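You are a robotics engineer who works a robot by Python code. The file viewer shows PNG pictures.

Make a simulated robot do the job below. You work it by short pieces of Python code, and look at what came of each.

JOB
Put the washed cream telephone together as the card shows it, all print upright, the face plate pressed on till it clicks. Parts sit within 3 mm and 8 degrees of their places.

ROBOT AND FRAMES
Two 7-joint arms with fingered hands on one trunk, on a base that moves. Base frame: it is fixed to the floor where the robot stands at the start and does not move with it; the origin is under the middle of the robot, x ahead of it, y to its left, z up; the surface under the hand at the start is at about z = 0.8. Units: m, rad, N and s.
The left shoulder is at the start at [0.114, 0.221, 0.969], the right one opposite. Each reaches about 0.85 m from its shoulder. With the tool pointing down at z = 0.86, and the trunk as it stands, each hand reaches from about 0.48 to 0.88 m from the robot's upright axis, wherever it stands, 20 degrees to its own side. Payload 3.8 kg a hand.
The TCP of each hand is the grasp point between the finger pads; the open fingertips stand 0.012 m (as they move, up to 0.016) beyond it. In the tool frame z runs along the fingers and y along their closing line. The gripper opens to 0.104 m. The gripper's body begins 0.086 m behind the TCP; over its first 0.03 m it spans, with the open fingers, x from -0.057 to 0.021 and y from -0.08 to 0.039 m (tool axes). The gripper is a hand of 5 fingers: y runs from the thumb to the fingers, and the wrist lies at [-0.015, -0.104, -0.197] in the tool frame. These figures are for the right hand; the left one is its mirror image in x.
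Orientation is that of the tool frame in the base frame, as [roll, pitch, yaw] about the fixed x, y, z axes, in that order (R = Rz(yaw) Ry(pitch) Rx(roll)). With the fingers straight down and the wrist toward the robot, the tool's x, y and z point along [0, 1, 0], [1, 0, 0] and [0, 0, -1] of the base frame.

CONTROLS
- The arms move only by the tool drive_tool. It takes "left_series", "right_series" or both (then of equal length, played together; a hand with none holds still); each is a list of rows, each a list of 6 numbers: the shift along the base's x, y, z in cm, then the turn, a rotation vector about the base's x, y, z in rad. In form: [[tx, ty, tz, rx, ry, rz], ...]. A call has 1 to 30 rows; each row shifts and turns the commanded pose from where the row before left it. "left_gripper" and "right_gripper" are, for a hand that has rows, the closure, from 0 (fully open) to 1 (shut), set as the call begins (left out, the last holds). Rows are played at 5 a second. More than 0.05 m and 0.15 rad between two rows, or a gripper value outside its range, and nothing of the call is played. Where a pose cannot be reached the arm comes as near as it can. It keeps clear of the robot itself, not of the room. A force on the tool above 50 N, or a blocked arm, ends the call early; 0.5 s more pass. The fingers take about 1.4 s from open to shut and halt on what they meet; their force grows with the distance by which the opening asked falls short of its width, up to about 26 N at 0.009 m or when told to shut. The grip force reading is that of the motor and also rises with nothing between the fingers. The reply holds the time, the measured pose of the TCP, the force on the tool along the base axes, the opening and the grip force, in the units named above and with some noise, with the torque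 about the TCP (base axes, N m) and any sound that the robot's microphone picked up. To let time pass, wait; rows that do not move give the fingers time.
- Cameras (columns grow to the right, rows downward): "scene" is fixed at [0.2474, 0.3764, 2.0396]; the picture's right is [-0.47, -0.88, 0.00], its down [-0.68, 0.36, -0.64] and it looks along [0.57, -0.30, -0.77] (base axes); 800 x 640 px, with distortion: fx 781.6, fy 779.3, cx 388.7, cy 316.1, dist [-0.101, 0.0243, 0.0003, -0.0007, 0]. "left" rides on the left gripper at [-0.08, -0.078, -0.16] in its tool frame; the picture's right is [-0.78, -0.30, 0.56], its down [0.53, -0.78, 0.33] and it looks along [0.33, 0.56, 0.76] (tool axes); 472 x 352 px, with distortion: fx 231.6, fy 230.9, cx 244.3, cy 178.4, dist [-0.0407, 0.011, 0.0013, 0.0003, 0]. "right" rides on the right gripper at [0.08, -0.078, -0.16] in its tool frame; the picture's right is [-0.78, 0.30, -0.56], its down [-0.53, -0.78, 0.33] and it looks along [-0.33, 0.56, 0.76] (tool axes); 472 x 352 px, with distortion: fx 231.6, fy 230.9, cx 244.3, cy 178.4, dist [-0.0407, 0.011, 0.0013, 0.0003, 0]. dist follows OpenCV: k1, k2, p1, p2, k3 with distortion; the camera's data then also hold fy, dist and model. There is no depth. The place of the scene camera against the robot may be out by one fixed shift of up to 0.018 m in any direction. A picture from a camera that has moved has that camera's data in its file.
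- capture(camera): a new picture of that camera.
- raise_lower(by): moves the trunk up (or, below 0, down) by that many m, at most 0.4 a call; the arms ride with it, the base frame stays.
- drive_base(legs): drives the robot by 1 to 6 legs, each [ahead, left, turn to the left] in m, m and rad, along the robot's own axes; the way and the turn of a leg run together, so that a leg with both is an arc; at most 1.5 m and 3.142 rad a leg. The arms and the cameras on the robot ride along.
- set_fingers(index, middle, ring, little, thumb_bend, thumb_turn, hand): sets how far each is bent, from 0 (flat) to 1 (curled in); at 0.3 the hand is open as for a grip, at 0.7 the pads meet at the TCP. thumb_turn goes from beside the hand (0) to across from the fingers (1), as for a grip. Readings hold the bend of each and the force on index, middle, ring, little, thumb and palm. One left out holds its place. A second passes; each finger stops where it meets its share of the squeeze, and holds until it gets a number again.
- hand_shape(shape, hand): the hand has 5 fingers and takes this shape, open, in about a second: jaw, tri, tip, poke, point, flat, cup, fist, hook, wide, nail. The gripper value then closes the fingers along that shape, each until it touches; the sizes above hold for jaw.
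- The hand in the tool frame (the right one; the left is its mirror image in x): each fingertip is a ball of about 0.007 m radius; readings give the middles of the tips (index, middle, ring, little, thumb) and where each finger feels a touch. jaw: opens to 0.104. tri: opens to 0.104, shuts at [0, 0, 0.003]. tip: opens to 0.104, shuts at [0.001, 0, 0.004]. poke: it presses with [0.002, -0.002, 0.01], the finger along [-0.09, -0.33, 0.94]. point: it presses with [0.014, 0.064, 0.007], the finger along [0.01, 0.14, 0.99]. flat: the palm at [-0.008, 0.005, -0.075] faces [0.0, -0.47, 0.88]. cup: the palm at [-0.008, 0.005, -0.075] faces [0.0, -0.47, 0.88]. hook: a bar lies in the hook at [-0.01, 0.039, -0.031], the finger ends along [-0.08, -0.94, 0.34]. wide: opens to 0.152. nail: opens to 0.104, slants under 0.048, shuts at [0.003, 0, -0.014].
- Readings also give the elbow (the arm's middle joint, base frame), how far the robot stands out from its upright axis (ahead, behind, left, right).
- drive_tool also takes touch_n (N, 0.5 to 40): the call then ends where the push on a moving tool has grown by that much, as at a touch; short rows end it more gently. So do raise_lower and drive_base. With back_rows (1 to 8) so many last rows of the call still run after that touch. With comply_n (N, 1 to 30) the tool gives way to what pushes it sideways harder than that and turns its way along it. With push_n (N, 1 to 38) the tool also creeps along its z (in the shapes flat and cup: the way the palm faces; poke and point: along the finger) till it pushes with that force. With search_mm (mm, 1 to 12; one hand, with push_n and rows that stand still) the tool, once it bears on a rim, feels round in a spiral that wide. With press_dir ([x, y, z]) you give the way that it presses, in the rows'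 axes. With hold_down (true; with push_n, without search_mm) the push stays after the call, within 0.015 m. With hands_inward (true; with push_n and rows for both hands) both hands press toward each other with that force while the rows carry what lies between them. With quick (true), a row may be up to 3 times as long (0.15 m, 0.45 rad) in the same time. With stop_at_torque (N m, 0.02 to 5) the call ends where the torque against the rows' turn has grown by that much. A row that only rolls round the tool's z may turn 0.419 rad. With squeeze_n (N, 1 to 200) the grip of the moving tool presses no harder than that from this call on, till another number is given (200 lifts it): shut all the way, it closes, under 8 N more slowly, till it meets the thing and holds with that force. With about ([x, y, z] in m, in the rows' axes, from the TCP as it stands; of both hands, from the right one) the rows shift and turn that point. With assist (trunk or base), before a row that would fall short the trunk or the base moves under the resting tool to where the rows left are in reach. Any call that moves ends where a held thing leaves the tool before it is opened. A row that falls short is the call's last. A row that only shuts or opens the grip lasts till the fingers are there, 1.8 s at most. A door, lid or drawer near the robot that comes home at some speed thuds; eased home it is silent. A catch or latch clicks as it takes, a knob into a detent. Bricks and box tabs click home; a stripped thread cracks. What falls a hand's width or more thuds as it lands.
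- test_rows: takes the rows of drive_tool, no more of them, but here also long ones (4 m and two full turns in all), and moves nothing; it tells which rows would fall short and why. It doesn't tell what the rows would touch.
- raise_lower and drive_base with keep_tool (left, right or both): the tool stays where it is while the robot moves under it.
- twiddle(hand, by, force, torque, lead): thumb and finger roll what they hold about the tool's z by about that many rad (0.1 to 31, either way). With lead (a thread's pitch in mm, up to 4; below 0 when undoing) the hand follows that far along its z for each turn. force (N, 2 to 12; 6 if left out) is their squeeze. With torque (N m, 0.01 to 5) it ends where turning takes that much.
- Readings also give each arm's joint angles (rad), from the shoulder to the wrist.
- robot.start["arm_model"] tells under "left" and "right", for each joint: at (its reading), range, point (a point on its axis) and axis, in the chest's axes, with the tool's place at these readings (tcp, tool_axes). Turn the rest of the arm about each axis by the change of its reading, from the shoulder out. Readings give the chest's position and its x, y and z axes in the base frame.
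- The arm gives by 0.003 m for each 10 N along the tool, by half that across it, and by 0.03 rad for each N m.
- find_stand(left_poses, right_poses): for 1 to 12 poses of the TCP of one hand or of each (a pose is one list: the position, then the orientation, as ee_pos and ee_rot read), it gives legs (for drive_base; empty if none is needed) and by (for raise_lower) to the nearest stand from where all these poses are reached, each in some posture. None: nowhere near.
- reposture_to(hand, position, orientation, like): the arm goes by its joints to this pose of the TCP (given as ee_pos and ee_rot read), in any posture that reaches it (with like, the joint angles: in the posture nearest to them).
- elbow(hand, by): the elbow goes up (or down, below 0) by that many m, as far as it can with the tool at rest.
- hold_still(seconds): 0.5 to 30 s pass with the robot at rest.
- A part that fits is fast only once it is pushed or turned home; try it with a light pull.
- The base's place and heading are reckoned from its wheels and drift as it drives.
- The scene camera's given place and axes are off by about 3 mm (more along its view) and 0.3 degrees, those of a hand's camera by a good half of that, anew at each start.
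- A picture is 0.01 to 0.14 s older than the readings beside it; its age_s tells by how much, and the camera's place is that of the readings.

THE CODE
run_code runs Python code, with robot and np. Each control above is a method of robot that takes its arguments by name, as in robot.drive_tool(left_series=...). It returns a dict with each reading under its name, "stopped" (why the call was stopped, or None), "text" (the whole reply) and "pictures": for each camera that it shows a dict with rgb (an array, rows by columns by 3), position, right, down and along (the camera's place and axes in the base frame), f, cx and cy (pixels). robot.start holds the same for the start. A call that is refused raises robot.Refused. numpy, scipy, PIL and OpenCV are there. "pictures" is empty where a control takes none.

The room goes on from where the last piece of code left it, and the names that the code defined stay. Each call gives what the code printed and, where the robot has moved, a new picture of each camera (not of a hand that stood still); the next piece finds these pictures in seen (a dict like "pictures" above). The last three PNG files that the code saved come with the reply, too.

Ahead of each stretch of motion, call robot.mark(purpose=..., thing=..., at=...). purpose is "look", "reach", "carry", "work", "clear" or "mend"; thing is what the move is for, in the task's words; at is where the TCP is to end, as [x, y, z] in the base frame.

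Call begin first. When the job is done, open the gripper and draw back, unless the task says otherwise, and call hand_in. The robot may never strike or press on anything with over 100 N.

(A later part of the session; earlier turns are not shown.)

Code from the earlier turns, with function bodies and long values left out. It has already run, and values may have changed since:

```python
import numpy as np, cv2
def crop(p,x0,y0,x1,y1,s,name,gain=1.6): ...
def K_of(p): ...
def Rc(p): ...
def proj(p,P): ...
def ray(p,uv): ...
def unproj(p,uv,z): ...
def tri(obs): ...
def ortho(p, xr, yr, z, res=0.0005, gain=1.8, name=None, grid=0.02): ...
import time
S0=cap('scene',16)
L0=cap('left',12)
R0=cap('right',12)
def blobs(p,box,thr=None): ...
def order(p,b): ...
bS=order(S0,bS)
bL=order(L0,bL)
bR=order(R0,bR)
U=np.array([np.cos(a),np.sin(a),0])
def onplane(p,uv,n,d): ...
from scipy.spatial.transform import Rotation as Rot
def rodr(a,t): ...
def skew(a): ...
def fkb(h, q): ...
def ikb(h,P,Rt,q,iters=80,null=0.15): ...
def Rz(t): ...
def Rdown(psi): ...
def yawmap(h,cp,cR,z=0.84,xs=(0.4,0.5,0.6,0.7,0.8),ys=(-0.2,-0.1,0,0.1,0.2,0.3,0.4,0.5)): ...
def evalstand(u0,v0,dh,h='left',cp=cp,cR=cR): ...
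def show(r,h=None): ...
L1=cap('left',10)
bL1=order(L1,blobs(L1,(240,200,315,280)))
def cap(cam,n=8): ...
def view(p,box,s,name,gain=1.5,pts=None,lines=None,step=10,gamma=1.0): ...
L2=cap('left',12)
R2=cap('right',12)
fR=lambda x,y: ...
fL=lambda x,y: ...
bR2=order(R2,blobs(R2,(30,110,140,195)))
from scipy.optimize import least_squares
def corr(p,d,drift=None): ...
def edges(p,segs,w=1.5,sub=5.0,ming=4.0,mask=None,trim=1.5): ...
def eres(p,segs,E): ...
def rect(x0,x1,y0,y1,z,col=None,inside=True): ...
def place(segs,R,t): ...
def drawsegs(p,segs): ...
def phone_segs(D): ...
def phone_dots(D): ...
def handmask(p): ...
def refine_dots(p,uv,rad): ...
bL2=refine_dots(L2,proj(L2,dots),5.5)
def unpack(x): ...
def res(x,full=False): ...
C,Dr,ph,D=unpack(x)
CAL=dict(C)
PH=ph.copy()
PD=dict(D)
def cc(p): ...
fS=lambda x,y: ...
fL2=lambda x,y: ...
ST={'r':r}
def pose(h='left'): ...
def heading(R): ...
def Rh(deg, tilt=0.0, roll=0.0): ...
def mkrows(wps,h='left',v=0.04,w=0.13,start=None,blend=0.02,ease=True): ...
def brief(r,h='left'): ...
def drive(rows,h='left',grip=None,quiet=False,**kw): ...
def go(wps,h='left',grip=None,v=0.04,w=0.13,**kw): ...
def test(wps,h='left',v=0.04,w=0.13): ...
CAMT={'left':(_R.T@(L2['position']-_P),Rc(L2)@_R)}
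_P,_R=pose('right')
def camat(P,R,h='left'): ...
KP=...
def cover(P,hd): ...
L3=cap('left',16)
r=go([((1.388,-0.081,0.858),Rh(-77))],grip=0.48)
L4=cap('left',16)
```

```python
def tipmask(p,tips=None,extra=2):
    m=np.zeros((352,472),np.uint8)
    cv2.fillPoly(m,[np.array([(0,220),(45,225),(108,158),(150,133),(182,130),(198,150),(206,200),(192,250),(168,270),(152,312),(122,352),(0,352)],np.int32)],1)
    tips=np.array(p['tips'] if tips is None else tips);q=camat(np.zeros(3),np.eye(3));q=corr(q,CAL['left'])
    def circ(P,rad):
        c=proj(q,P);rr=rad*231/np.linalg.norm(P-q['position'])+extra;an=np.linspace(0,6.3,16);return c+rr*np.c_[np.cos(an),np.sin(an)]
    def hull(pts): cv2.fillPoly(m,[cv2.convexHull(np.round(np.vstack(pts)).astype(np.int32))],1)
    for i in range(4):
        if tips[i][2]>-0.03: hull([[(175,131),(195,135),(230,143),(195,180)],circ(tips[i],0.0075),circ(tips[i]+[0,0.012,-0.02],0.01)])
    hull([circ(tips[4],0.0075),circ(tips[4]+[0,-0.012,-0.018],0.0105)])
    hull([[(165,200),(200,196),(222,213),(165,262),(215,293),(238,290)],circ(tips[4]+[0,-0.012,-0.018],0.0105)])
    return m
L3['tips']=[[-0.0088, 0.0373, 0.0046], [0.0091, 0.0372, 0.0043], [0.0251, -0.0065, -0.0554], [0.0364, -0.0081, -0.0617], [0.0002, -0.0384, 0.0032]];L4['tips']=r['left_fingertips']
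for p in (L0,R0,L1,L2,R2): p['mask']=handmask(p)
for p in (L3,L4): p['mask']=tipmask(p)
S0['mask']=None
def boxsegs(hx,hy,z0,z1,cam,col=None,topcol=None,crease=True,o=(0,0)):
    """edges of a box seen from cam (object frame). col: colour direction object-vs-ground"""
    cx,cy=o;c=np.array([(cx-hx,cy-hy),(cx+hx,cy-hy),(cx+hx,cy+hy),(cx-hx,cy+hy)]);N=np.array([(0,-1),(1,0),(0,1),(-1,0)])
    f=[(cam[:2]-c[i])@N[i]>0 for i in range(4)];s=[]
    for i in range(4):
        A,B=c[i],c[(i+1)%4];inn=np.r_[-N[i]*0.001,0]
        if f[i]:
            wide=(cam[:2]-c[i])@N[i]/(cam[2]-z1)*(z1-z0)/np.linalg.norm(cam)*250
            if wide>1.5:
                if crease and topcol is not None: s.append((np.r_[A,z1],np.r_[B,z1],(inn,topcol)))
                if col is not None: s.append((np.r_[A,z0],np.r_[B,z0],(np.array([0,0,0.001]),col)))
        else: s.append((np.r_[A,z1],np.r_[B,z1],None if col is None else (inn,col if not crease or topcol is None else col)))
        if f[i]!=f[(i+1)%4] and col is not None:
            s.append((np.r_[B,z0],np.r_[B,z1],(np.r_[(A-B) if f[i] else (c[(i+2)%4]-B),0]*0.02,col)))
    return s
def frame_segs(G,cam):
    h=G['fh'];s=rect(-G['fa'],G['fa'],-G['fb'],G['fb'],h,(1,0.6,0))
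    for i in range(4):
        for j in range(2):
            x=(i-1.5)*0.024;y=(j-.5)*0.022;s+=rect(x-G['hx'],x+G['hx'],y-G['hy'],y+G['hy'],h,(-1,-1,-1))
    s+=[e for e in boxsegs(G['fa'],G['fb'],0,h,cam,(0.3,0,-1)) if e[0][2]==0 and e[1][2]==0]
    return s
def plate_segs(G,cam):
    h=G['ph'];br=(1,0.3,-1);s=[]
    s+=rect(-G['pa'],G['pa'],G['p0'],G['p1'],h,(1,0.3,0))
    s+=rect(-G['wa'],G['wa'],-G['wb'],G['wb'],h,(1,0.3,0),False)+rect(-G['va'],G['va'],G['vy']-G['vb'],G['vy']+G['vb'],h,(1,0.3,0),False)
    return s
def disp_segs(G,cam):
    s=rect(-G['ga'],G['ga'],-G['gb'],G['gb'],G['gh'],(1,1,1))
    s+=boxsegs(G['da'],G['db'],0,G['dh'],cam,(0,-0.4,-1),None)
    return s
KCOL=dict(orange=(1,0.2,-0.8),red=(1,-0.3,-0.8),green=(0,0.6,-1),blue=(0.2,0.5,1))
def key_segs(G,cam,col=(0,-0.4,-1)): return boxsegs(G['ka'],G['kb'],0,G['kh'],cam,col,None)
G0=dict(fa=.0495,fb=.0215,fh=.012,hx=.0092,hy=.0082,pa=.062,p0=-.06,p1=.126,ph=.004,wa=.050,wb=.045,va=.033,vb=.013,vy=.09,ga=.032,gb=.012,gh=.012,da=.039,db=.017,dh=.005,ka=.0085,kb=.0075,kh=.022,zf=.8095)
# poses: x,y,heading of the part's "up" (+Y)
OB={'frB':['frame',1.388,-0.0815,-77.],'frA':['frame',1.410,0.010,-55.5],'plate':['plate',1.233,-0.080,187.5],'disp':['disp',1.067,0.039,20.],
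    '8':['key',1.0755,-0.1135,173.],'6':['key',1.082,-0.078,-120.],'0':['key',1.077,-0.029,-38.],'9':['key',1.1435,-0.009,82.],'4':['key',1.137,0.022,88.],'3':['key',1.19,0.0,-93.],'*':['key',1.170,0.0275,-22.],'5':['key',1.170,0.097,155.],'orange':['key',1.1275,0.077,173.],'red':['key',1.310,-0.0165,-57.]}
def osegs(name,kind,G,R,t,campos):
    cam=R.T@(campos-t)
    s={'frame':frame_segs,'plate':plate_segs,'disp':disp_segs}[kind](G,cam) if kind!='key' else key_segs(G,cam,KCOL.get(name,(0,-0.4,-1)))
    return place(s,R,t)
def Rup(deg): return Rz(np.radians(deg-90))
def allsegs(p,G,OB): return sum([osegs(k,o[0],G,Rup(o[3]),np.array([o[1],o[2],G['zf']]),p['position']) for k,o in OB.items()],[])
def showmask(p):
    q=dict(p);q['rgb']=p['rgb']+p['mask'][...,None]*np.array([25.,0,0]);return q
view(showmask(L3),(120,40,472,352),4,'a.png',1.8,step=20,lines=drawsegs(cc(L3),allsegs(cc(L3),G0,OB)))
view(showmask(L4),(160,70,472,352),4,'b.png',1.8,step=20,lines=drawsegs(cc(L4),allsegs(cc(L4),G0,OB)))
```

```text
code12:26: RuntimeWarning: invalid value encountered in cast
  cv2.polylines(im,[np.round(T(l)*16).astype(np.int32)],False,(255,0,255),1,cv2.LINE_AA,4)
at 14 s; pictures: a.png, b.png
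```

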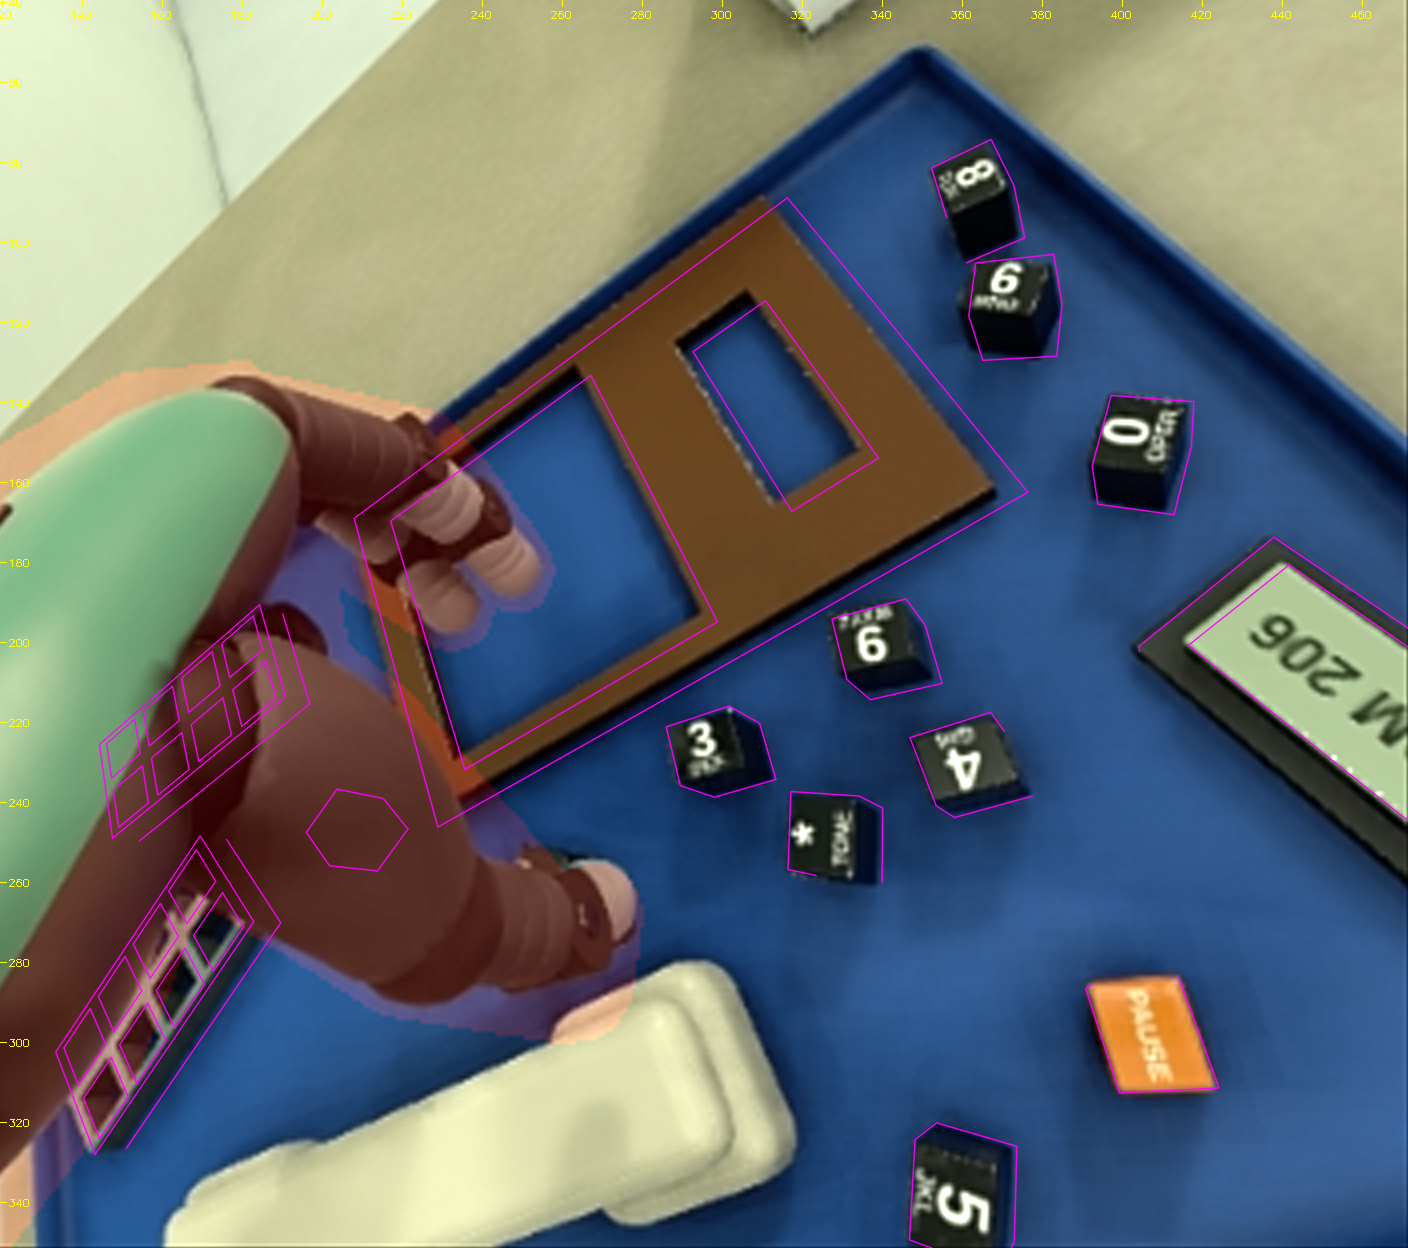

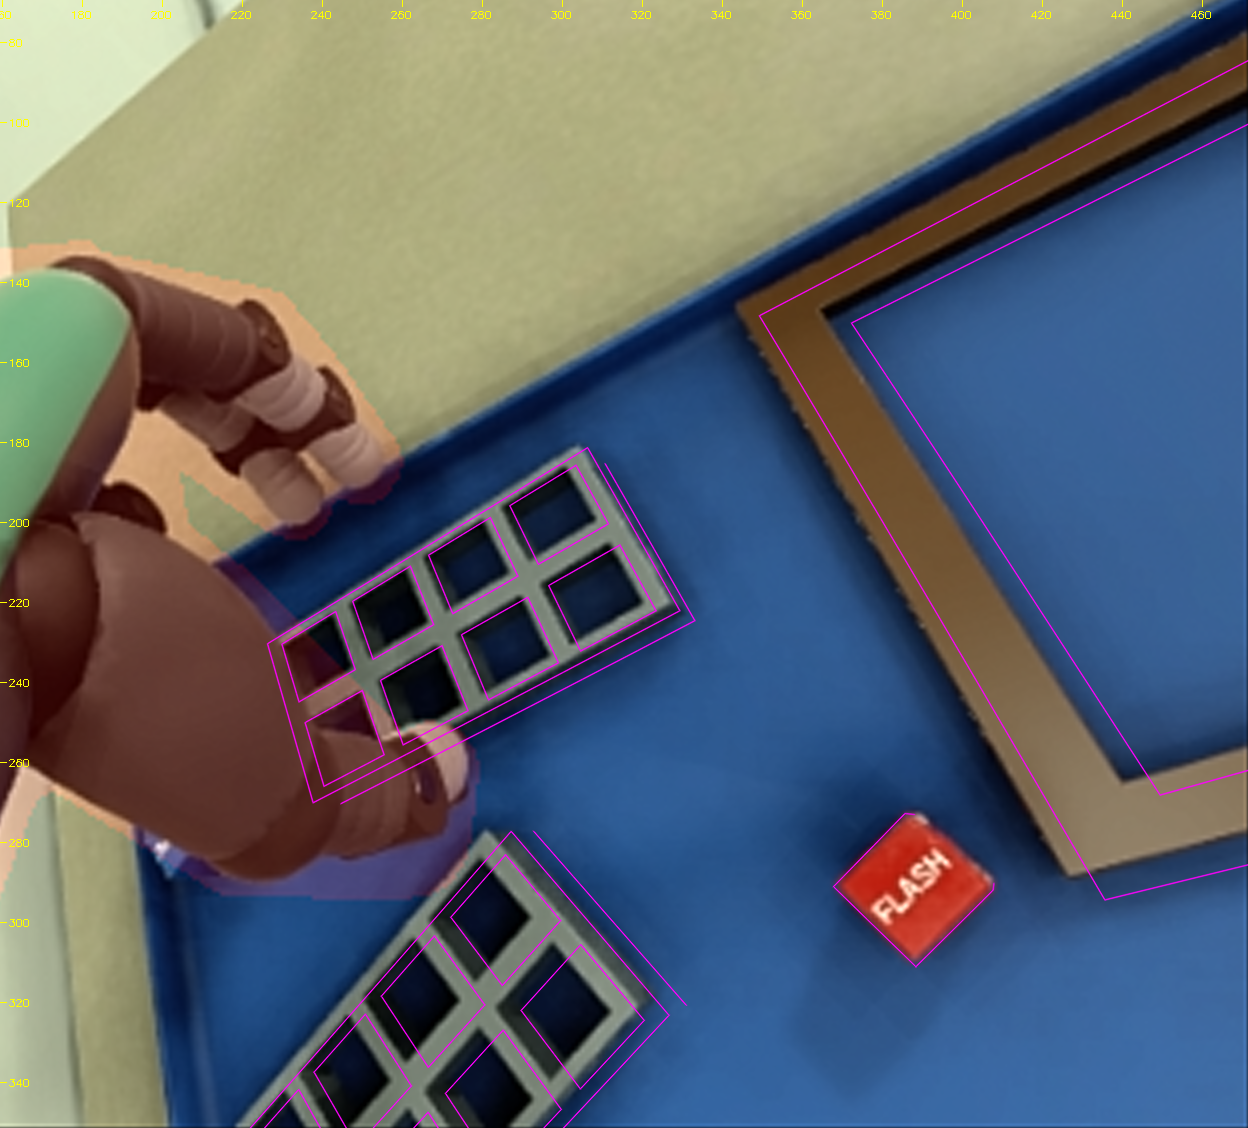

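```python
import warnings; warnings.filterwarnings('ignore')
from scipy.sparse import lil_matrix
def fitobj(p,name,o,G,ws=(5,3,2,1.5),sub=5,ming=2.5):
    o=list(o)
    for w in ws:
        f=lambda x: osegs(name,o[0],G,Rup(x[2]),np.array([x[0],x[1],G['zf']]),p['position'])
        x0_=np.array(o[1:4]);s0=f(x0_);E=edges(p,s0,w=w,sub=sub,ming=ming,mask=p.get('mask'))
        Ri=Rup(x0_[2]);ti=np.array([x0_[0],x0_[1],G['zf']]);loc=place(s0,Ri.T,-Ri.T@ti)
        so=least_squares(lambda x:eres(p,place(loc,Rup(x[2]),np.array([x[0],x[1],G['zf']])),E)/0.4,x0_,x_scale=[.001,.001,1],loss='cauchy',f_scale=max(1,w/1.5))
        o[1:4]=list(so.x)
    return o,len(E),np.sqrt(np.mean(so.fun**2))*0.4
OB['plate'][1:]=[1.237,-0.085,187.5]; OB['frA'][1:]=[1.4135,0.012,-55.5]; OB['frB'][1:]=[1.3895,-0.0825,-77]
for k in OB:
    p=cc(L4 if k in('frA','frB','red') else L3)
    OB[k],n,e=fitobj(p,k,OB[k],G0,ws=(6,4,2.5,1.5) if k=='plate' else (2.5,2,1.5)); print(k,np.round(OB[k][1:],4),n,round(e,2))
class BA:
    def __init__(s,views,G,OB,PD,PH,CAL,Dr,slack=(0.0003,0.0007)):
        s.views=views;s.keys=[];x0=[];xi=[];sg=[]
        def add(k,prior,init,sig):
            s.keys.append((k,len(x0),len(prior)));x0.extend(prior);xi.extend(init);sg.extend(sig)
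        add('left',[0]*6,CAL['left'],[.002]*3+[.003]*3);add('right',[0]*6,CAL['right'],[.002]*3+[.003]*3);add('scene',[0]*6,CAL['scene'],[.011]*3+[.005,.005,.015])
        for i in (0,1): add(('dr',i),[0]*3,Dr[i],[.01,.01,.03])
        add('PH',PH,PH,[.01]*4)
        for k,v in PD.items(): add(('PD',k),[dict(px=24,py=22).get(k,v)],[v],[0.01 if k in('px','py') else 2.])
        for k,v in G.items(): add(('G',k),[v],[v],[0.004])
        for k,o in OB.items(): add(('O',k),o[1:4],o[1:4],[.01,.01,10])
        for i,v in enumerate(views): add(('V',i),[0]*6,[0]*6,[slack[0]]*3+[slack[1]]*3)
        s.x0=np.array(x0,float);s.x=np.array(xi,float);s.sig=np.array(sg,float);s.kind={k:o[0] for k,o in OB.items()};s.idx={k:slice(i,i+n) for k,i,n in s.keys}
    def get(s,x):
        d={k:x[sl] for k,sl in s.idx.items()}
        return d,{k[1]:v[0] for k,v in d.items() if k[0]=='G'},{k[1]:v[0] for k,v in d.items() if k[0]=='PD'}
    def cam(s,d,i):
        p=s.views[i]['p'];return corr(p,d[p['cam']]+d[('V',i)],d.get(('dr',p.get('set',2))))
    def segs(s,d,G,D,name,campos):
        if name=='phone': return place(phone_segs(D),Rz(d['PH'][3]),d['PH'][:3])
        o=d[('O',name)];return osegs(name,s.kind[name],G,Rup(o[2]),np.array([o[0],o[1],G['zf']]),campos)
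    def measure(s,w):
        d,G,D=s.get(s.x);s.blocks=[]
        for i,v in enumerate(s.views):
            q=s.cam(d,i)
            if v.get('dots') is not None: s.blocks.append((i,'dots',None,None))
            for name in v['obs']:
                sg=s.segs(d,G,D,name,q['position'])
                E=edges(q,sg,w=w,sub=8 if name in('phone','plate','disp') else 5,ming=12 if name=='phone' else 2.5,mask=v['p'].get('mask'))
                if E: s.blocks.append((i,name,E,(q['position'].copy(),len(sg))))
    def bres(s,x,b):
        d,G,D=s.get(x);i,name,E,meta=b;q=s.cam(d,i)
        if name=='dots':
            e=proj(q,phone_dots(D)@Rz(d['PH'][3]).T+d['PH'][:3])-s.views[i]['dots'];return e[~np.isnan(e)]/0.15
        sg=s.segs(d,G,D,name,meta[0])
        if len(sg)!=meta[1]: return np.zeros(len(E))
        return eres(q,sg,E)/0.4
    def deps(s,b):
        i,name,E,_=b;p=s.views[i]['p'];ks=[p['cam'],('V',i),('dr',p.get('set',2))]
        if name in('dots','phone'): ks+=['PH']+[k for k in s.idx if k[0]=='PD']
        else:
            pre=dict(frame=('fa','fb','fh','hx','hy'),plate=('pa','p0','p1','ph','wa','wb','va','vb','vy'),disp=('ga','gb','gh','da','db','dh'),key=('ka','kb','kh'))[s.kind[name]]
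            ks+=[('O',name),('G','zf')]+[('G',k) for k in pre]
        return np.concatenate([np.arange(len(s.x))[s.idx[k]] for k in ks if k in s.idx])
    def solve(s,it=3):
        for _ in range(it):
            n=len(s.x);H=np.eye(n);g=(s.x-s.x0)/s.sig;s.rms={}
            for b in s.blocks:
                r0=s.bres(s.x,b);dp=s.deps(b);J=np.zeros((len(r0),len(dp)))
                for c,j in enumerate(dp):
                    xx=s.x.copy();xx[j]+=s.sig[j]*1e-4;J[:,c]=(s.bres(xx,b)-r0)/1e-4
                wt=1/(1+r0**2/1.5);H[np.ix_(dp,dp)]+=J.T@(wt[:,None]*J);g[dp]+=J.T@(wt*r0);s.rms[(b[0],b[1])]=(len(r0),round(float(np.median(np.abs(r0))),2))
            s.x=s.x-np.linalg.solve(H,g)*s.sig;s.sd=np.sqrt(np.diag(np.linalg.inv(H)))*s.sig
near=['8','6','0','9','4','3','*','5','orange']
VW=[dict(p=S0,dots=bS,obs=['phone','frA','frB','plate','disp','red']+near),dict(p=L0,dots=bL,obs=['phone']),dict(p=R0,dots=bR,obs=['phone']),dict(p=L1,dots=bL1,obs=['phone']),
    dict(p=L2,dots=bL2,obs=['phone','frB','plate','disp','8','6','0','orange','red']),dict(p=R2,dots=bR2,obs=['phone']),dict(p=L3,obs=['frA','plate','disp']+near),dict(p=L4,obs=['frA','frB','plate','red'])]
t=time.time();ba=BA(VW,G0,OB,PD,PH,CAL,Dr)
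for w in (2.5,1.8,1.3,1.2): ba.measure(w);ba.solve(2)
print(time.time()-t)
def report(ba):
    d,G,D=ba.get(ba.x);ds,Gs,Ds=ba.get(ba.sd)
    for k in ('left','right','scene','PH'): print(k,d[k],'+-',ds[k])
    print({k:'%.2f+-%.2f'%(v*1000,Gs[k]*1000) for k,v in G.items()});print({k:round(float(v),2) for k,v in D.items()})
    for k in d:
        if k[0] in('O','V'): print(k,d[k])
    print(ba.rms)
report(ba);d,G,D=ba.get(ba.x)
def ov(ba,i,box,s,name,gain=1.8):
    d,G,D=ba.get(ba.x);q=ba.cam(d,i);view(q,box,s,name,gain,step=20,lines=drawsegs(q,sum([ba.segs(d,G,D,n,q['position']) for n in ba.views[i]['obs']],[])))
ov(ba,6,(200,60,472,352),4,'a.png');ov(ba,7,(200,130,472,352),5,'b.png');ov(ba,0,(200,200,440,405),5,'c.png',2.2)
```

```text
frB [  1.3894  -0.0823 -75.752 ] 109 0.4
frA [  1.4125   0.0128 -54.6457] 70 0.56
plate [  1.2364  -0.0848 187.7122] 105 0.71
disp [ 1.0677  0.0379 19.6816] 41 0.22
8 [  1.0762  -0.1139 169.6897] 9 0.47
6 [   1.0828   -0.0795 -133.112 ] 9 0.31
0 [  1.0776  -0.0299 -38.6107] 13 0.49
9 [ 1.1444 -0.0107 79.0967] 12 0.17
4 [ 1.1376  0.0216 85.4761] 11 0.3
3 [  1.1902  -0.0001 -97.5974] 10 0.3
* [  1.171    0.0276 -24.4412] 10 0.42
5 [  1.1707   0.097  153.1864] 10 0.26
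orange [  1.1276   0.0772 170.9532] 13 0.18
red [  1.3099  -0.0167 -57.9036] 13 0.33
16.755455255508423
left [-0.0015 -0.0015  0.0011  0.0044 -0.0026  0.0011] +- [0.0012 0.0012 0.0012 0.001  0.0011 0.0012]
right [ 0.0015  0.001   0.      0.0022 -0.0014  0.0024] +- [0.0013 0.0013 0.0013 0.0016 0.0016 0.0015]
scene [ 0.0169  0.0056  0.0095 -0.0012  0.0023  0.0123] +- [0.0024 0.0026 0.0017 0.0016 0.0015 0.0016]
PH [ 0.7642 -0.0948  0.8289 -3.062 ] +- [0.0012 0.0012 0.0014 0.0014]
{'fa': '50.37+-0.11', 'fb': '21.47+-0.07', 'fh': '13.13+-0.24', 'hx': '9.35+-0.06', 'hy': '7.91+-0.06', 'pa': '62.92+-0.10', 'p0': '-59.73+-0.15', 'p1': '124.11+-0.20', 'ph': '5.96+-0.31', 'wa': '51.79+-0.11', 'wb': '45.20+-0.14', 'va': '34.40+-0.26', 'vb': '13.15+-0.14', 'vy': '90.14+-0.20', 'ga': '33.12+-0.35', 'gb': '12.06+-0.18', 'gh': '12.15+-1.30', 'da': '38.41+-0.93', 'db': '16.42+-0.80', 'dh': '9.08+-1.96', 'ka': '8.60+-0.08', 'kb': '7.48+-0.05', 'kh': '21.00+-0.37', 'zf': '807.34+-1.40'}
{'px': 24.0, 'py': 22.0, 'kx': 50.8, 'ky': 44.7, 'h1': 5.53, 'dy': 90.02, 'dx2': 40.61, 'dy2': 18.68, 'bx': 64.97, 'by0': -65.75, 'by1': 142.27, 'cx0': -132.0, 'cx1': -67.94, 'cy0': -61.86, 'cy1': 138.18, 'h2': 17.35, 'qx0': -124.84, 'qx1': -74.98, 'q1': -54.88, 'q2': -4.99, 'q3': 81.11, 'q4': 131.01}
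('O', 'frB') [  1.3905  -0.0834 -75.6819]
('O', 'frA') [  1.4145   0.0116 -55.6479]
('O', 'plate') [  1.2375  -0.0856 187.681 ]
('O', 'disp') [ 1.0682  0.0385 19.6817]
('O', '8') [  1.0765  -0.1162 171.5449]
('O', '6') [   1.0835   -0.0807 -133.8531]
('O', '0') [  1.0779  -0.031  -40.7041]
('O', '9') [ 1.1453 -0.0113 80.2798]
('O', '4') [ 1.138   0.0213 86.3135]
('O', '3') [  1.1914  -0.0004 -96.4278]
('O', '*') [  1.1718   0.0275 -23.3833]
('O', '5') [  1.1714   0.0975 153.4458]
('O', 'orange') [  1.1279   0.0774 171.1224]
('O', 'red') [  1.3105  -0.0172 -57.7946]
('V', 0) [ 0.  0.  0. -0.  0.  0.]
('V', 1) [ 0.0001 -0.      0.      0.0001 -0.0001  0.0001]
('V', 2) [ 0.     -0.     -0.0001 -0.      0.     -0.0002]
('V', 3) [-0.     -0.     -0.0001 -0.      0.0002 -0.    ]
('V', 4) [ 0.0002 -0.0001 -0.     -0.0002  0.0002 -0.0001]
('V', 5) [ 0.      0.0001  0.0001  0.0002 -0.0001  0.0003]
('V', 6) [ 0.0001  0.0006  0.0003  0.0011 -0.0002  0.0011]
('V', 7) [-0.0003 -0.0004 -0.0002 -0.0007 -0.0002 -0.001 ]
{(0, 'dots'): (32, 0.17), (0, 'phone'): (110, 0.1), (0, 'frA'): (46, 0.45), (0, 'frB'): (48, 0.44), (0, 'plate'): (54, 0.2), (0, 'disp'): (13, 0.4), (0, 'red'): (6, 0.56), (0, '8'): (4, 0.46), (0, '6'): (5, 0.54), (0, '0'): (5, 0.23), (0, '9'): (5, 0.85), (0, '4'): (4, 0.62), (0, '3'): (4, 0.54), (0, '*'): (4, 0.65), (0, '5'): (5, 0.55), (0, 'orange'): (5, 0.34), (1, 'dots'): (32, 0.19), (1, 'phone'): (79, 0.1), (2, 'dots'): (32, 0.19), (2, 'phone'): (90, 0.2), (3, 'dots'): (32, 0.23), (3, 'phone'): (50, 0.07), (4, 'dots'): (26, 0.44), (4, 'phone'): (118, 0.14), (4, 'frB'): (59, 0.38), (4, 'plate'): (23, 0.32), (4, 'disp'): (19, 0.14), (4, '8'): (6, 0.14), (4, '6'): (3, 0.52), (4, '0'): (3, 0.49), (4, 'orange'): (5, 0.28), (4, 'red'): (6, 0.16), (5, 'dots'): (32, 0.24),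 (5, 'phone'): (121, 0.13), (6, 'frA'): (29, 1.12), (6, 'plate'): (78, 0.24), (6, 'disp'): (23, 0.0), (6, '8'): (7, 0.39), (6, '6'): (10, 0.32), (6, '0'): (13, 0.3), (6, '9'): (12, 0.36), (6, '4'): (10, 0.49), (6, '3'): (10, 0.2), (6, '*'): (10, 0.27), (6, '5'): (11, 0.27), (6, 'orange'): (13, 0.13), (7, 'frA'): (69, 0.77), (7, 'frB'): (111, 0.33), (7, 'plate'): (98, 0.36), (7, 'red'): (13, 0.14)}
at 14 s; pictures: a.png, b.png, c.png
```

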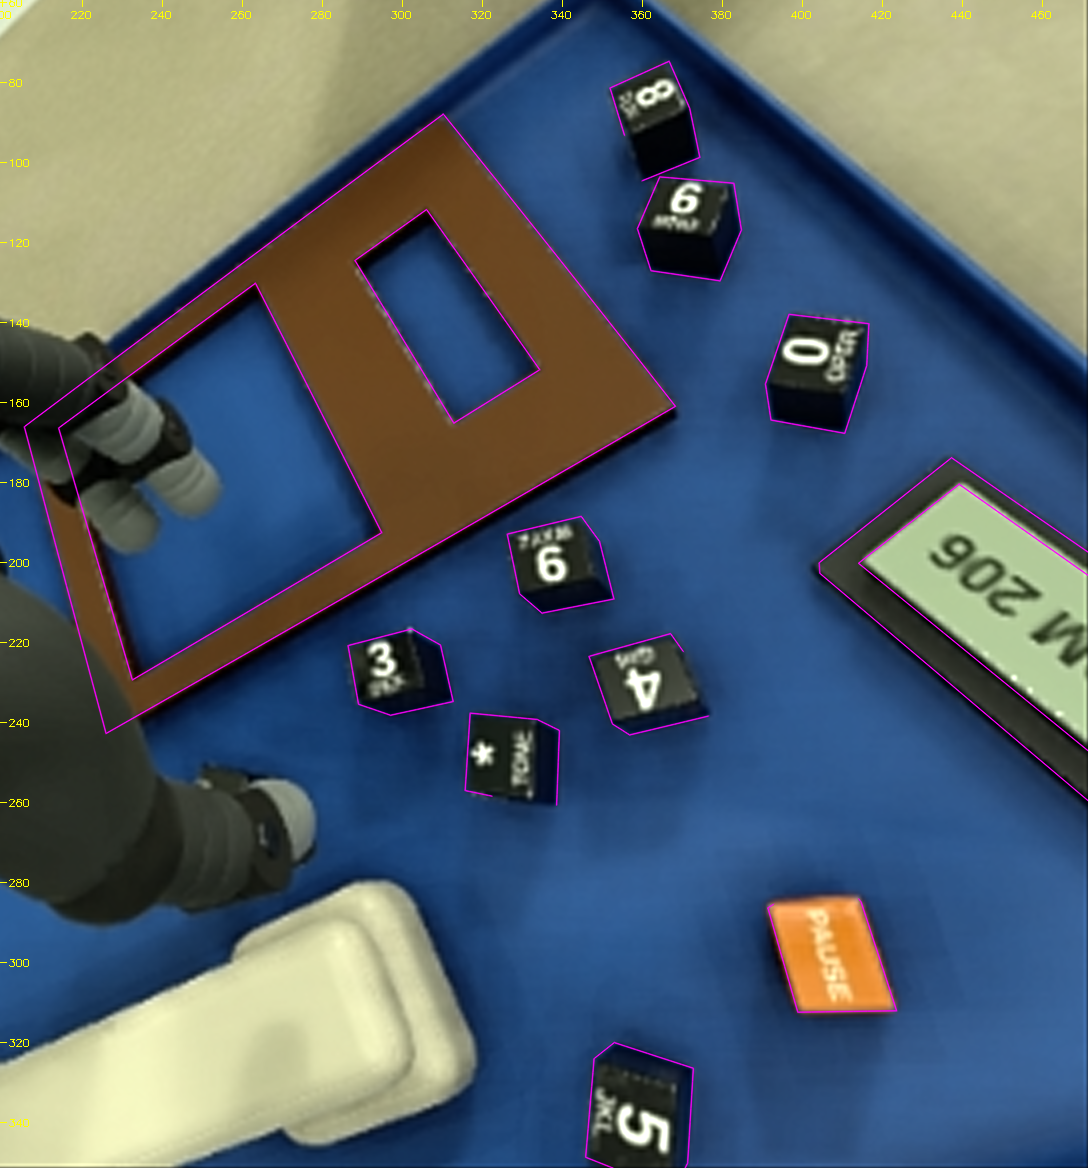

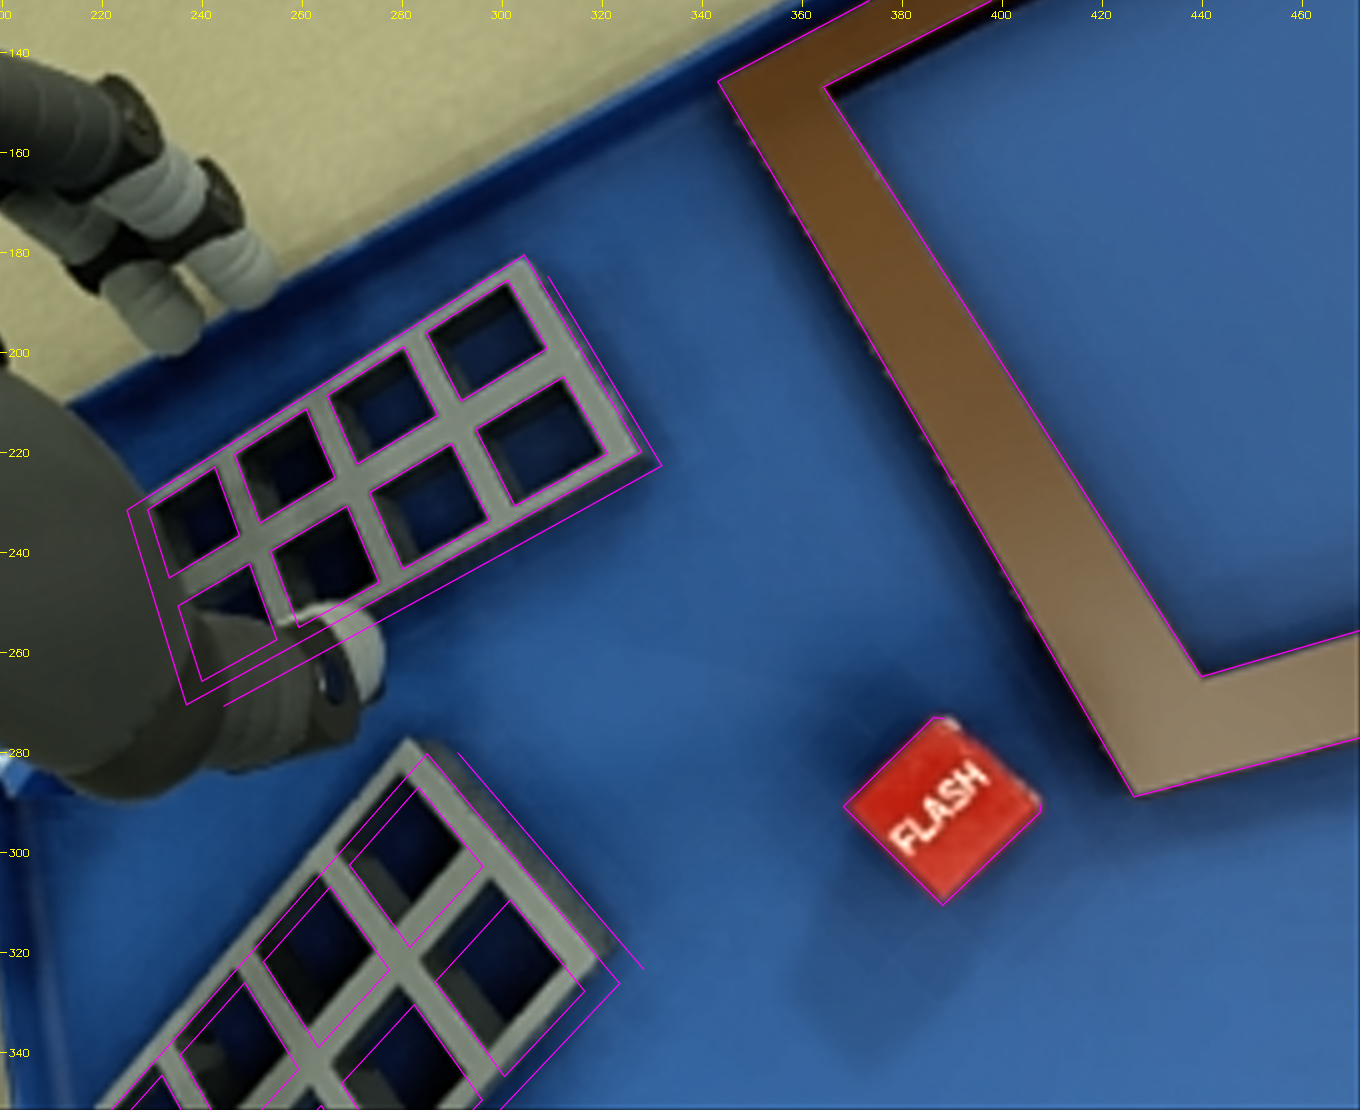

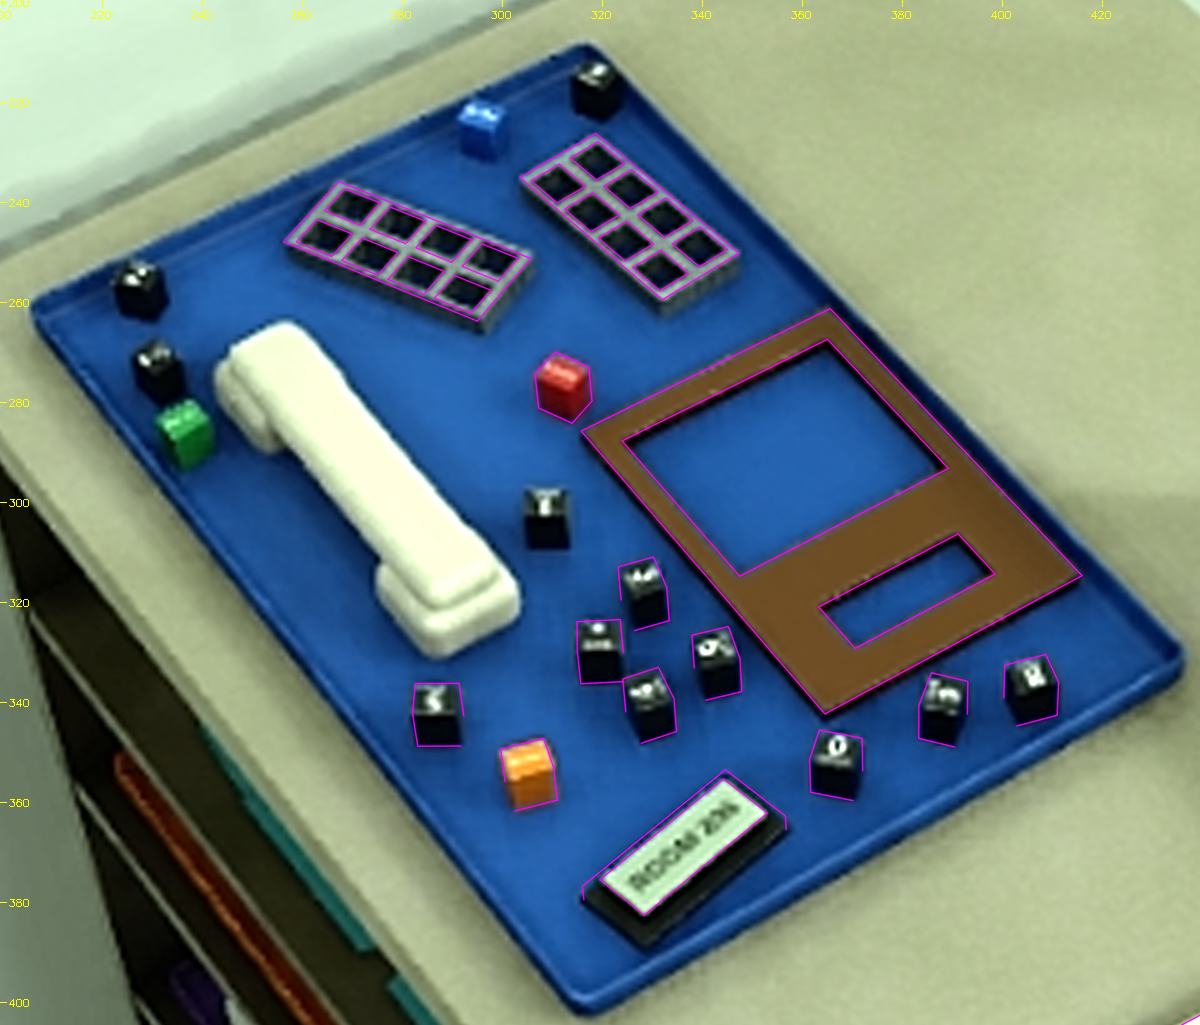

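```python
MEMO={'m':None,'i':0}
def decide(v):
    m=MEMO['m']
    if m is None: return v
    if MEMO['i']>=len(m): m.append(v)
    MEMO['i']+=1; return m[MEMO['i']-1]
def boxsegs(hx,hy,z0,z1,cam,col=None,topcol=None,crease=True,o=(0,0)):
    cx,cy=o;c=np.array([(cx-hx,cy-hy),(cx+hx,cy-hy),(cx+hx,cy+hy),(cx-hx,cy+hy)]);N=np.array([(0,-1),(1,0),(0,1),(-1,0)])
    dist=np.linalg.norm(cam);fpx=780 if dist>1.0 else 250
    f=decide([bool((cam[:2]-c[i])@N[i]>0) for i in range(4)]);s=[]
    wide=decide([(cam[:2]-c[i])@N[i]/dist*(z1-z0)/dist*fpx for i in range(4)])
    for i in range(4):
        A,B=c[i],c[(i+1)%4];inn=np.r_[-N[i]*0.001,0]
        if f[i]:
            if wide[i]>2 and topcol is not None: s.append((np.r_[A,z1],np.r_[B,z1],(inn,topcol)))
            if col is not None and (wide[i]>2 or topcol is None): s.append((np.r_[A,z0],np.r_[B,z0],(inn,col)))
        else: s.append((np.r_[A,z1],np.r_[B,z1],None if col is None else (inn,col)))
        if f[i]!=f[(i+1)%4] and col is not None:
            s.append((np.r_[B,z0],np.r_[B,z1],(np.r_[-B+[cx,cy],0]*0.05,col)))
    return s
def frame_segs(G,cam):
    h=G['fh'];s=rect(-G['fa'],G['fa'],-G['fb'],G['fb'],h,(1,0.6,0))
    for i in range(4):
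        for j in range(2):
            x=(i-1.5)*0.024;y=(j-.5)*G['fp'];s+=rect(x-G['hx'],x+G['hx'],y-G['hy'],y+G['hy'],h,(-1,-1,-1))
    s+=[e for e in boxsegs(G['fa'],G['fb'],0,h,cam,(0.3,0,-1),(1,1,1)) if e[0][2]==0 and e[1][2]==0]
    return s
def _measure(s,w):
    d,G,D=s.get(s.x);s.blocks=[]
    for i,v in enumerate(s.views):
        q=s.cam(d,i)
        if v.get('dots') is not None: s.blocks.append((i,'dots',None,None))
        for name in v['obs']:
            MEMO['m']=[];MEMO['i']=0;sg=s.segs(d,G,D,name,q['position']);m=MEMO['m'];MEMO['m']=None
            E=edges(q,sg,w=w,sub=8 if name in('phone','plate','disp') else 5,ming=12 if name=='phone' else 2.5,mask=v['p'].get('mask'))
            if E: s.blocks.append((i,name,E,(q['position'].copy(),m)))
def _bres(s,x,b):
    d,G,D=s.get(x);i,name,E,meta=b;q=s.cam(d,i)
    if name=='dots':
        e=proj(q,phone_dots(D)@Rz(d['PH'][3]).T+d['PH'][:3])-s.views[i]['dots'];return e[~np.isnan(e)]/0.15
    MEMO['m']=meta[1];MEMO['i']=0;sg=s.segs(d,G,D,name,meta[0]);MEMO['m']=None
    return eres(q,sg,E)/0.4
_deps=BA.deps
BA.measure=_measure;BA.bres=_bres;BA.deps=lambda s,b: np.r_[_deps(s,b),s.idx[('G','fp')].start]
def adopt(ba):
    global CAL,PH,PD,G,Dr
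    d,G,PD=ba.get(ba.x);CAL={k:d[k].copy() for k in('left','right','scene')};PH=d['PH'].copy();Dr={0:d[('dr',0)],1:d[('dr',1)],2:None}
    for k in d:
        if k[0]=='O': OB[k[1]][1:]=list(d[k])
adopt(ba);G['fp']=0.022;G.update(ga=.033,gb=.012,gh=.012,da=.0395,db=.0175,dh=.005)
OB['frA'][1:]=[1.4145+0.0018,0.0116-0.0015,-55.6]
OB['frA'],n,e=fitobj(cc(L4),'frA',OB['frA'],G,ws=(3,2,1.5));print(OB['frA'],n,e)
ba=BA(VW,G,OB,PD,PH,CAL,Dr)
for w in (2.5,1.8,1.3,1.2): ba.measure(w);ba.solve(2)
report(ba);adopt(ba)
ov(ba,6,(330,140,472,280),7,'a.png');ov(ba,7,(200,160,360,352),7,'b.png');ov(ba,0,(300,340,380,405),12,'c.png',2.2)
```

```text
['frame', np.float64(1.416063588619505), np.float64(0.009398245665312626), np.float64(-54.36355104922958)] 93 0.2673032487816807
left [-0.0016 -0.0012  0.0011  0.0043 -0.0024  0.0008] +- [0.0012 0.0012 0.0012 0.001  0.001  0.0012]
right [ 0.0011  0.0011 -0.      0.0025 -0.0014  0.0021] +- [0.0013 0.0013 0.0013 0.0016 0.0016 0.0015]
scene [ 0.018   0.004   0.0093 -0.0002  0.0031  0.0108] +- [0.0023 0.0024 0.0017 0.0015 0.0015 0.0016]
PH [ 0.7644 -0.0946  0.8286 -3.0625] +- [0.0012 0.0012 0.0014 0.0014]
{'fa': '50.61+-0.10', 'fb': '21.83+-0.06', 'fh': '12.70+-0.20', 'hx': '9.38+-0.05', 'hy': '7.92+-0.05', 'pa': '62.94+-0.10', 'p0': '-59.70+-0.15', 'p1': '124.11+-0.20', 'ph': '7.34+-0.28', 'wa': '51.73+-0.11', 'wb': '45.17+-0.13', 'va': '34.39+-0.26', 'vb': '13.18+-0.13', 'vy': '90.15+-0.19', 'ga': '33.10+-0.20', 'gb': '11.93+-0.08', 'gh': '14.08+-0.44', 'da': '40.11+-0.20', 'db': '17.85+-0.12', 'dh': '5.65+-0.75', 'ka': '8.70+-0.06', 'kb': '7.49+-0.05', 'kh': '21.28+-0.35', 'zf': '806.04+-1.39', 'fp': '21.95+-0.10'}
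{'px': 24.0, 'py': 22.0, 'kx': 50.81, 'ky': 44.7, 'h1': 5.52, 'dy': 90.02, 'dx2': 40.62, 'dy2': 18.68, 'bx': 64.98, 'by0': -65.76, 'by1': 142.25, 'cx0': -132.02, 'cx1': -67.95, 'cy0': -61.86, 'cy1': 138.16, 'h2': 17.34, 'qx0': -124.86, 'qx1': -74.99, 'q1': -54.89, 'q2': -4.99, 'q3': 81.1, 'q4': 130.99}
('O', 'frB') [  1.3916  -0.0836 -75.6414]
('O', 'frA') [  1.4174   0.0096 -54.3097]
('O', 'plate') [  1.2378  -0.0854 187.719 ]
('O', 'disp') [ 1.0681  0.0386 19.7797]
('O', '8') [  1.0768  -0.1166 171.4913]
('O', '6') [   1.0838   -0.081  -132.7484]
('O', '0') [  1.0782  -0.0312 -40.8562]
('O', '9') [ 1.1459 -0.0116 80.176 ]
('O', '4') [ 1.1386  0.0213 86.8791]
('O', '3') [  1.1923  -0.0007 -96.4319]
('O', '*') [  1.1727   0.0276 -23.8719]
('O', '5') [  1.1724   0.0979 153.3925]
('O', 'orange') [  1.1286   0.0775 171.1326]
('O', 'red') [  1.3107  -0.017  -57.7253]
('V', 0) [ 0.      0.      0.     -0.      0.0001  0.    ]
('V', 1) [ 0.0001 -0.      0.      0.0002 -0.0002  0.0001]
('V', 2) [-0.     -0.0001 -0.0001 -0.0001  0.0001 -0.0002]
('V', 3) [-0.     -0.     -0.     -0.      0.0001 -0.    ]
('V', 4) [ 0.0003 -0.      0.0002 -0.0004 -0.0004  0.0003]
('V', 5) [ 0.      0.0001  0.0001  0.0002 -0.0001  0.0003]
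('V', 6) [-0.0001  0.0005  0.0002  0.0007  0.0001 -0.0006]
('V', 7) [-0.0003 -0.0004 -0.0003 -0.0003  0.0003  0.0003]
{(0, 'dots'): (32, 0.2), (0, 'phone'): (110, 0.09), (0, 'frA'): (59, 0.28), (0, 'frB'): (58, 0.18), (0, 'plate'): (54, 0.19), (0, 'disp'): (18, 0.19), (0, 'red'): (6, 0.21), (0, '8'): (5, 0.26), (0, '6'): (5, 0.34), (0, '0'): (5, 0.42), (0, '9'): (6, 0.72), (0, '4'): (5, 0.34), (0, '3'): (5, 0.56), (0, '*'): (5, 0.15), (0, '5'): (5, 0.35), (0, 'orange'): (6, 0.63), (1, 'dots'): (32, 0.18), (1, 'phone'): (79, 0.1), (2, 'dots'): (32, 0.19), (2, 'phone'): (90, 0.21), (3, 'dots'): (32, 0.19), (3, 'phone'): (50, 0.08), (4, 'dots'): (26, 0.44), (4, 'phone'): (118, 0.13), (4, 'frB'): (53, 0.29), (4, 'plate'): (23, 0.13), (4, 'disp'): (28, 0.25), (4, '8'): (6, 0.28), (4, '6'): (4, 0.58), (4, '0'): (4, 0.51), (4, 'orange'): (7, 0.22), (4, 'red'): (6, 0.51), (5, 'dots'): (32, 0.23), (5, 'phone'): (121, 0.13), (6, 'frA'): (33, 0.15), (6, 'plate'): (78, 0.18), (6, 'disp'): (35, 0.11), (6, '8'): (7, 0.21), (6, '6'): (9, 0.56), (6, '0'): (13, 0.46), (6, '9'): (12, 0.36), (6, '4'): (12, 0.51), (6, '3'): (10, 0.31), (6, '*'): (12, 0.44), (6, '5'): (11, 0.23), (6, 'orange'): (16, 0.32), (7, 'frA'): (93, 0.14), (7, 'frB'): (104, 0.13), (7, 'plate'): (98, 0.29), (7, 'red'): (16, 0.1)}
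at 14 s; pictures: a.png, b.png, c.png
```

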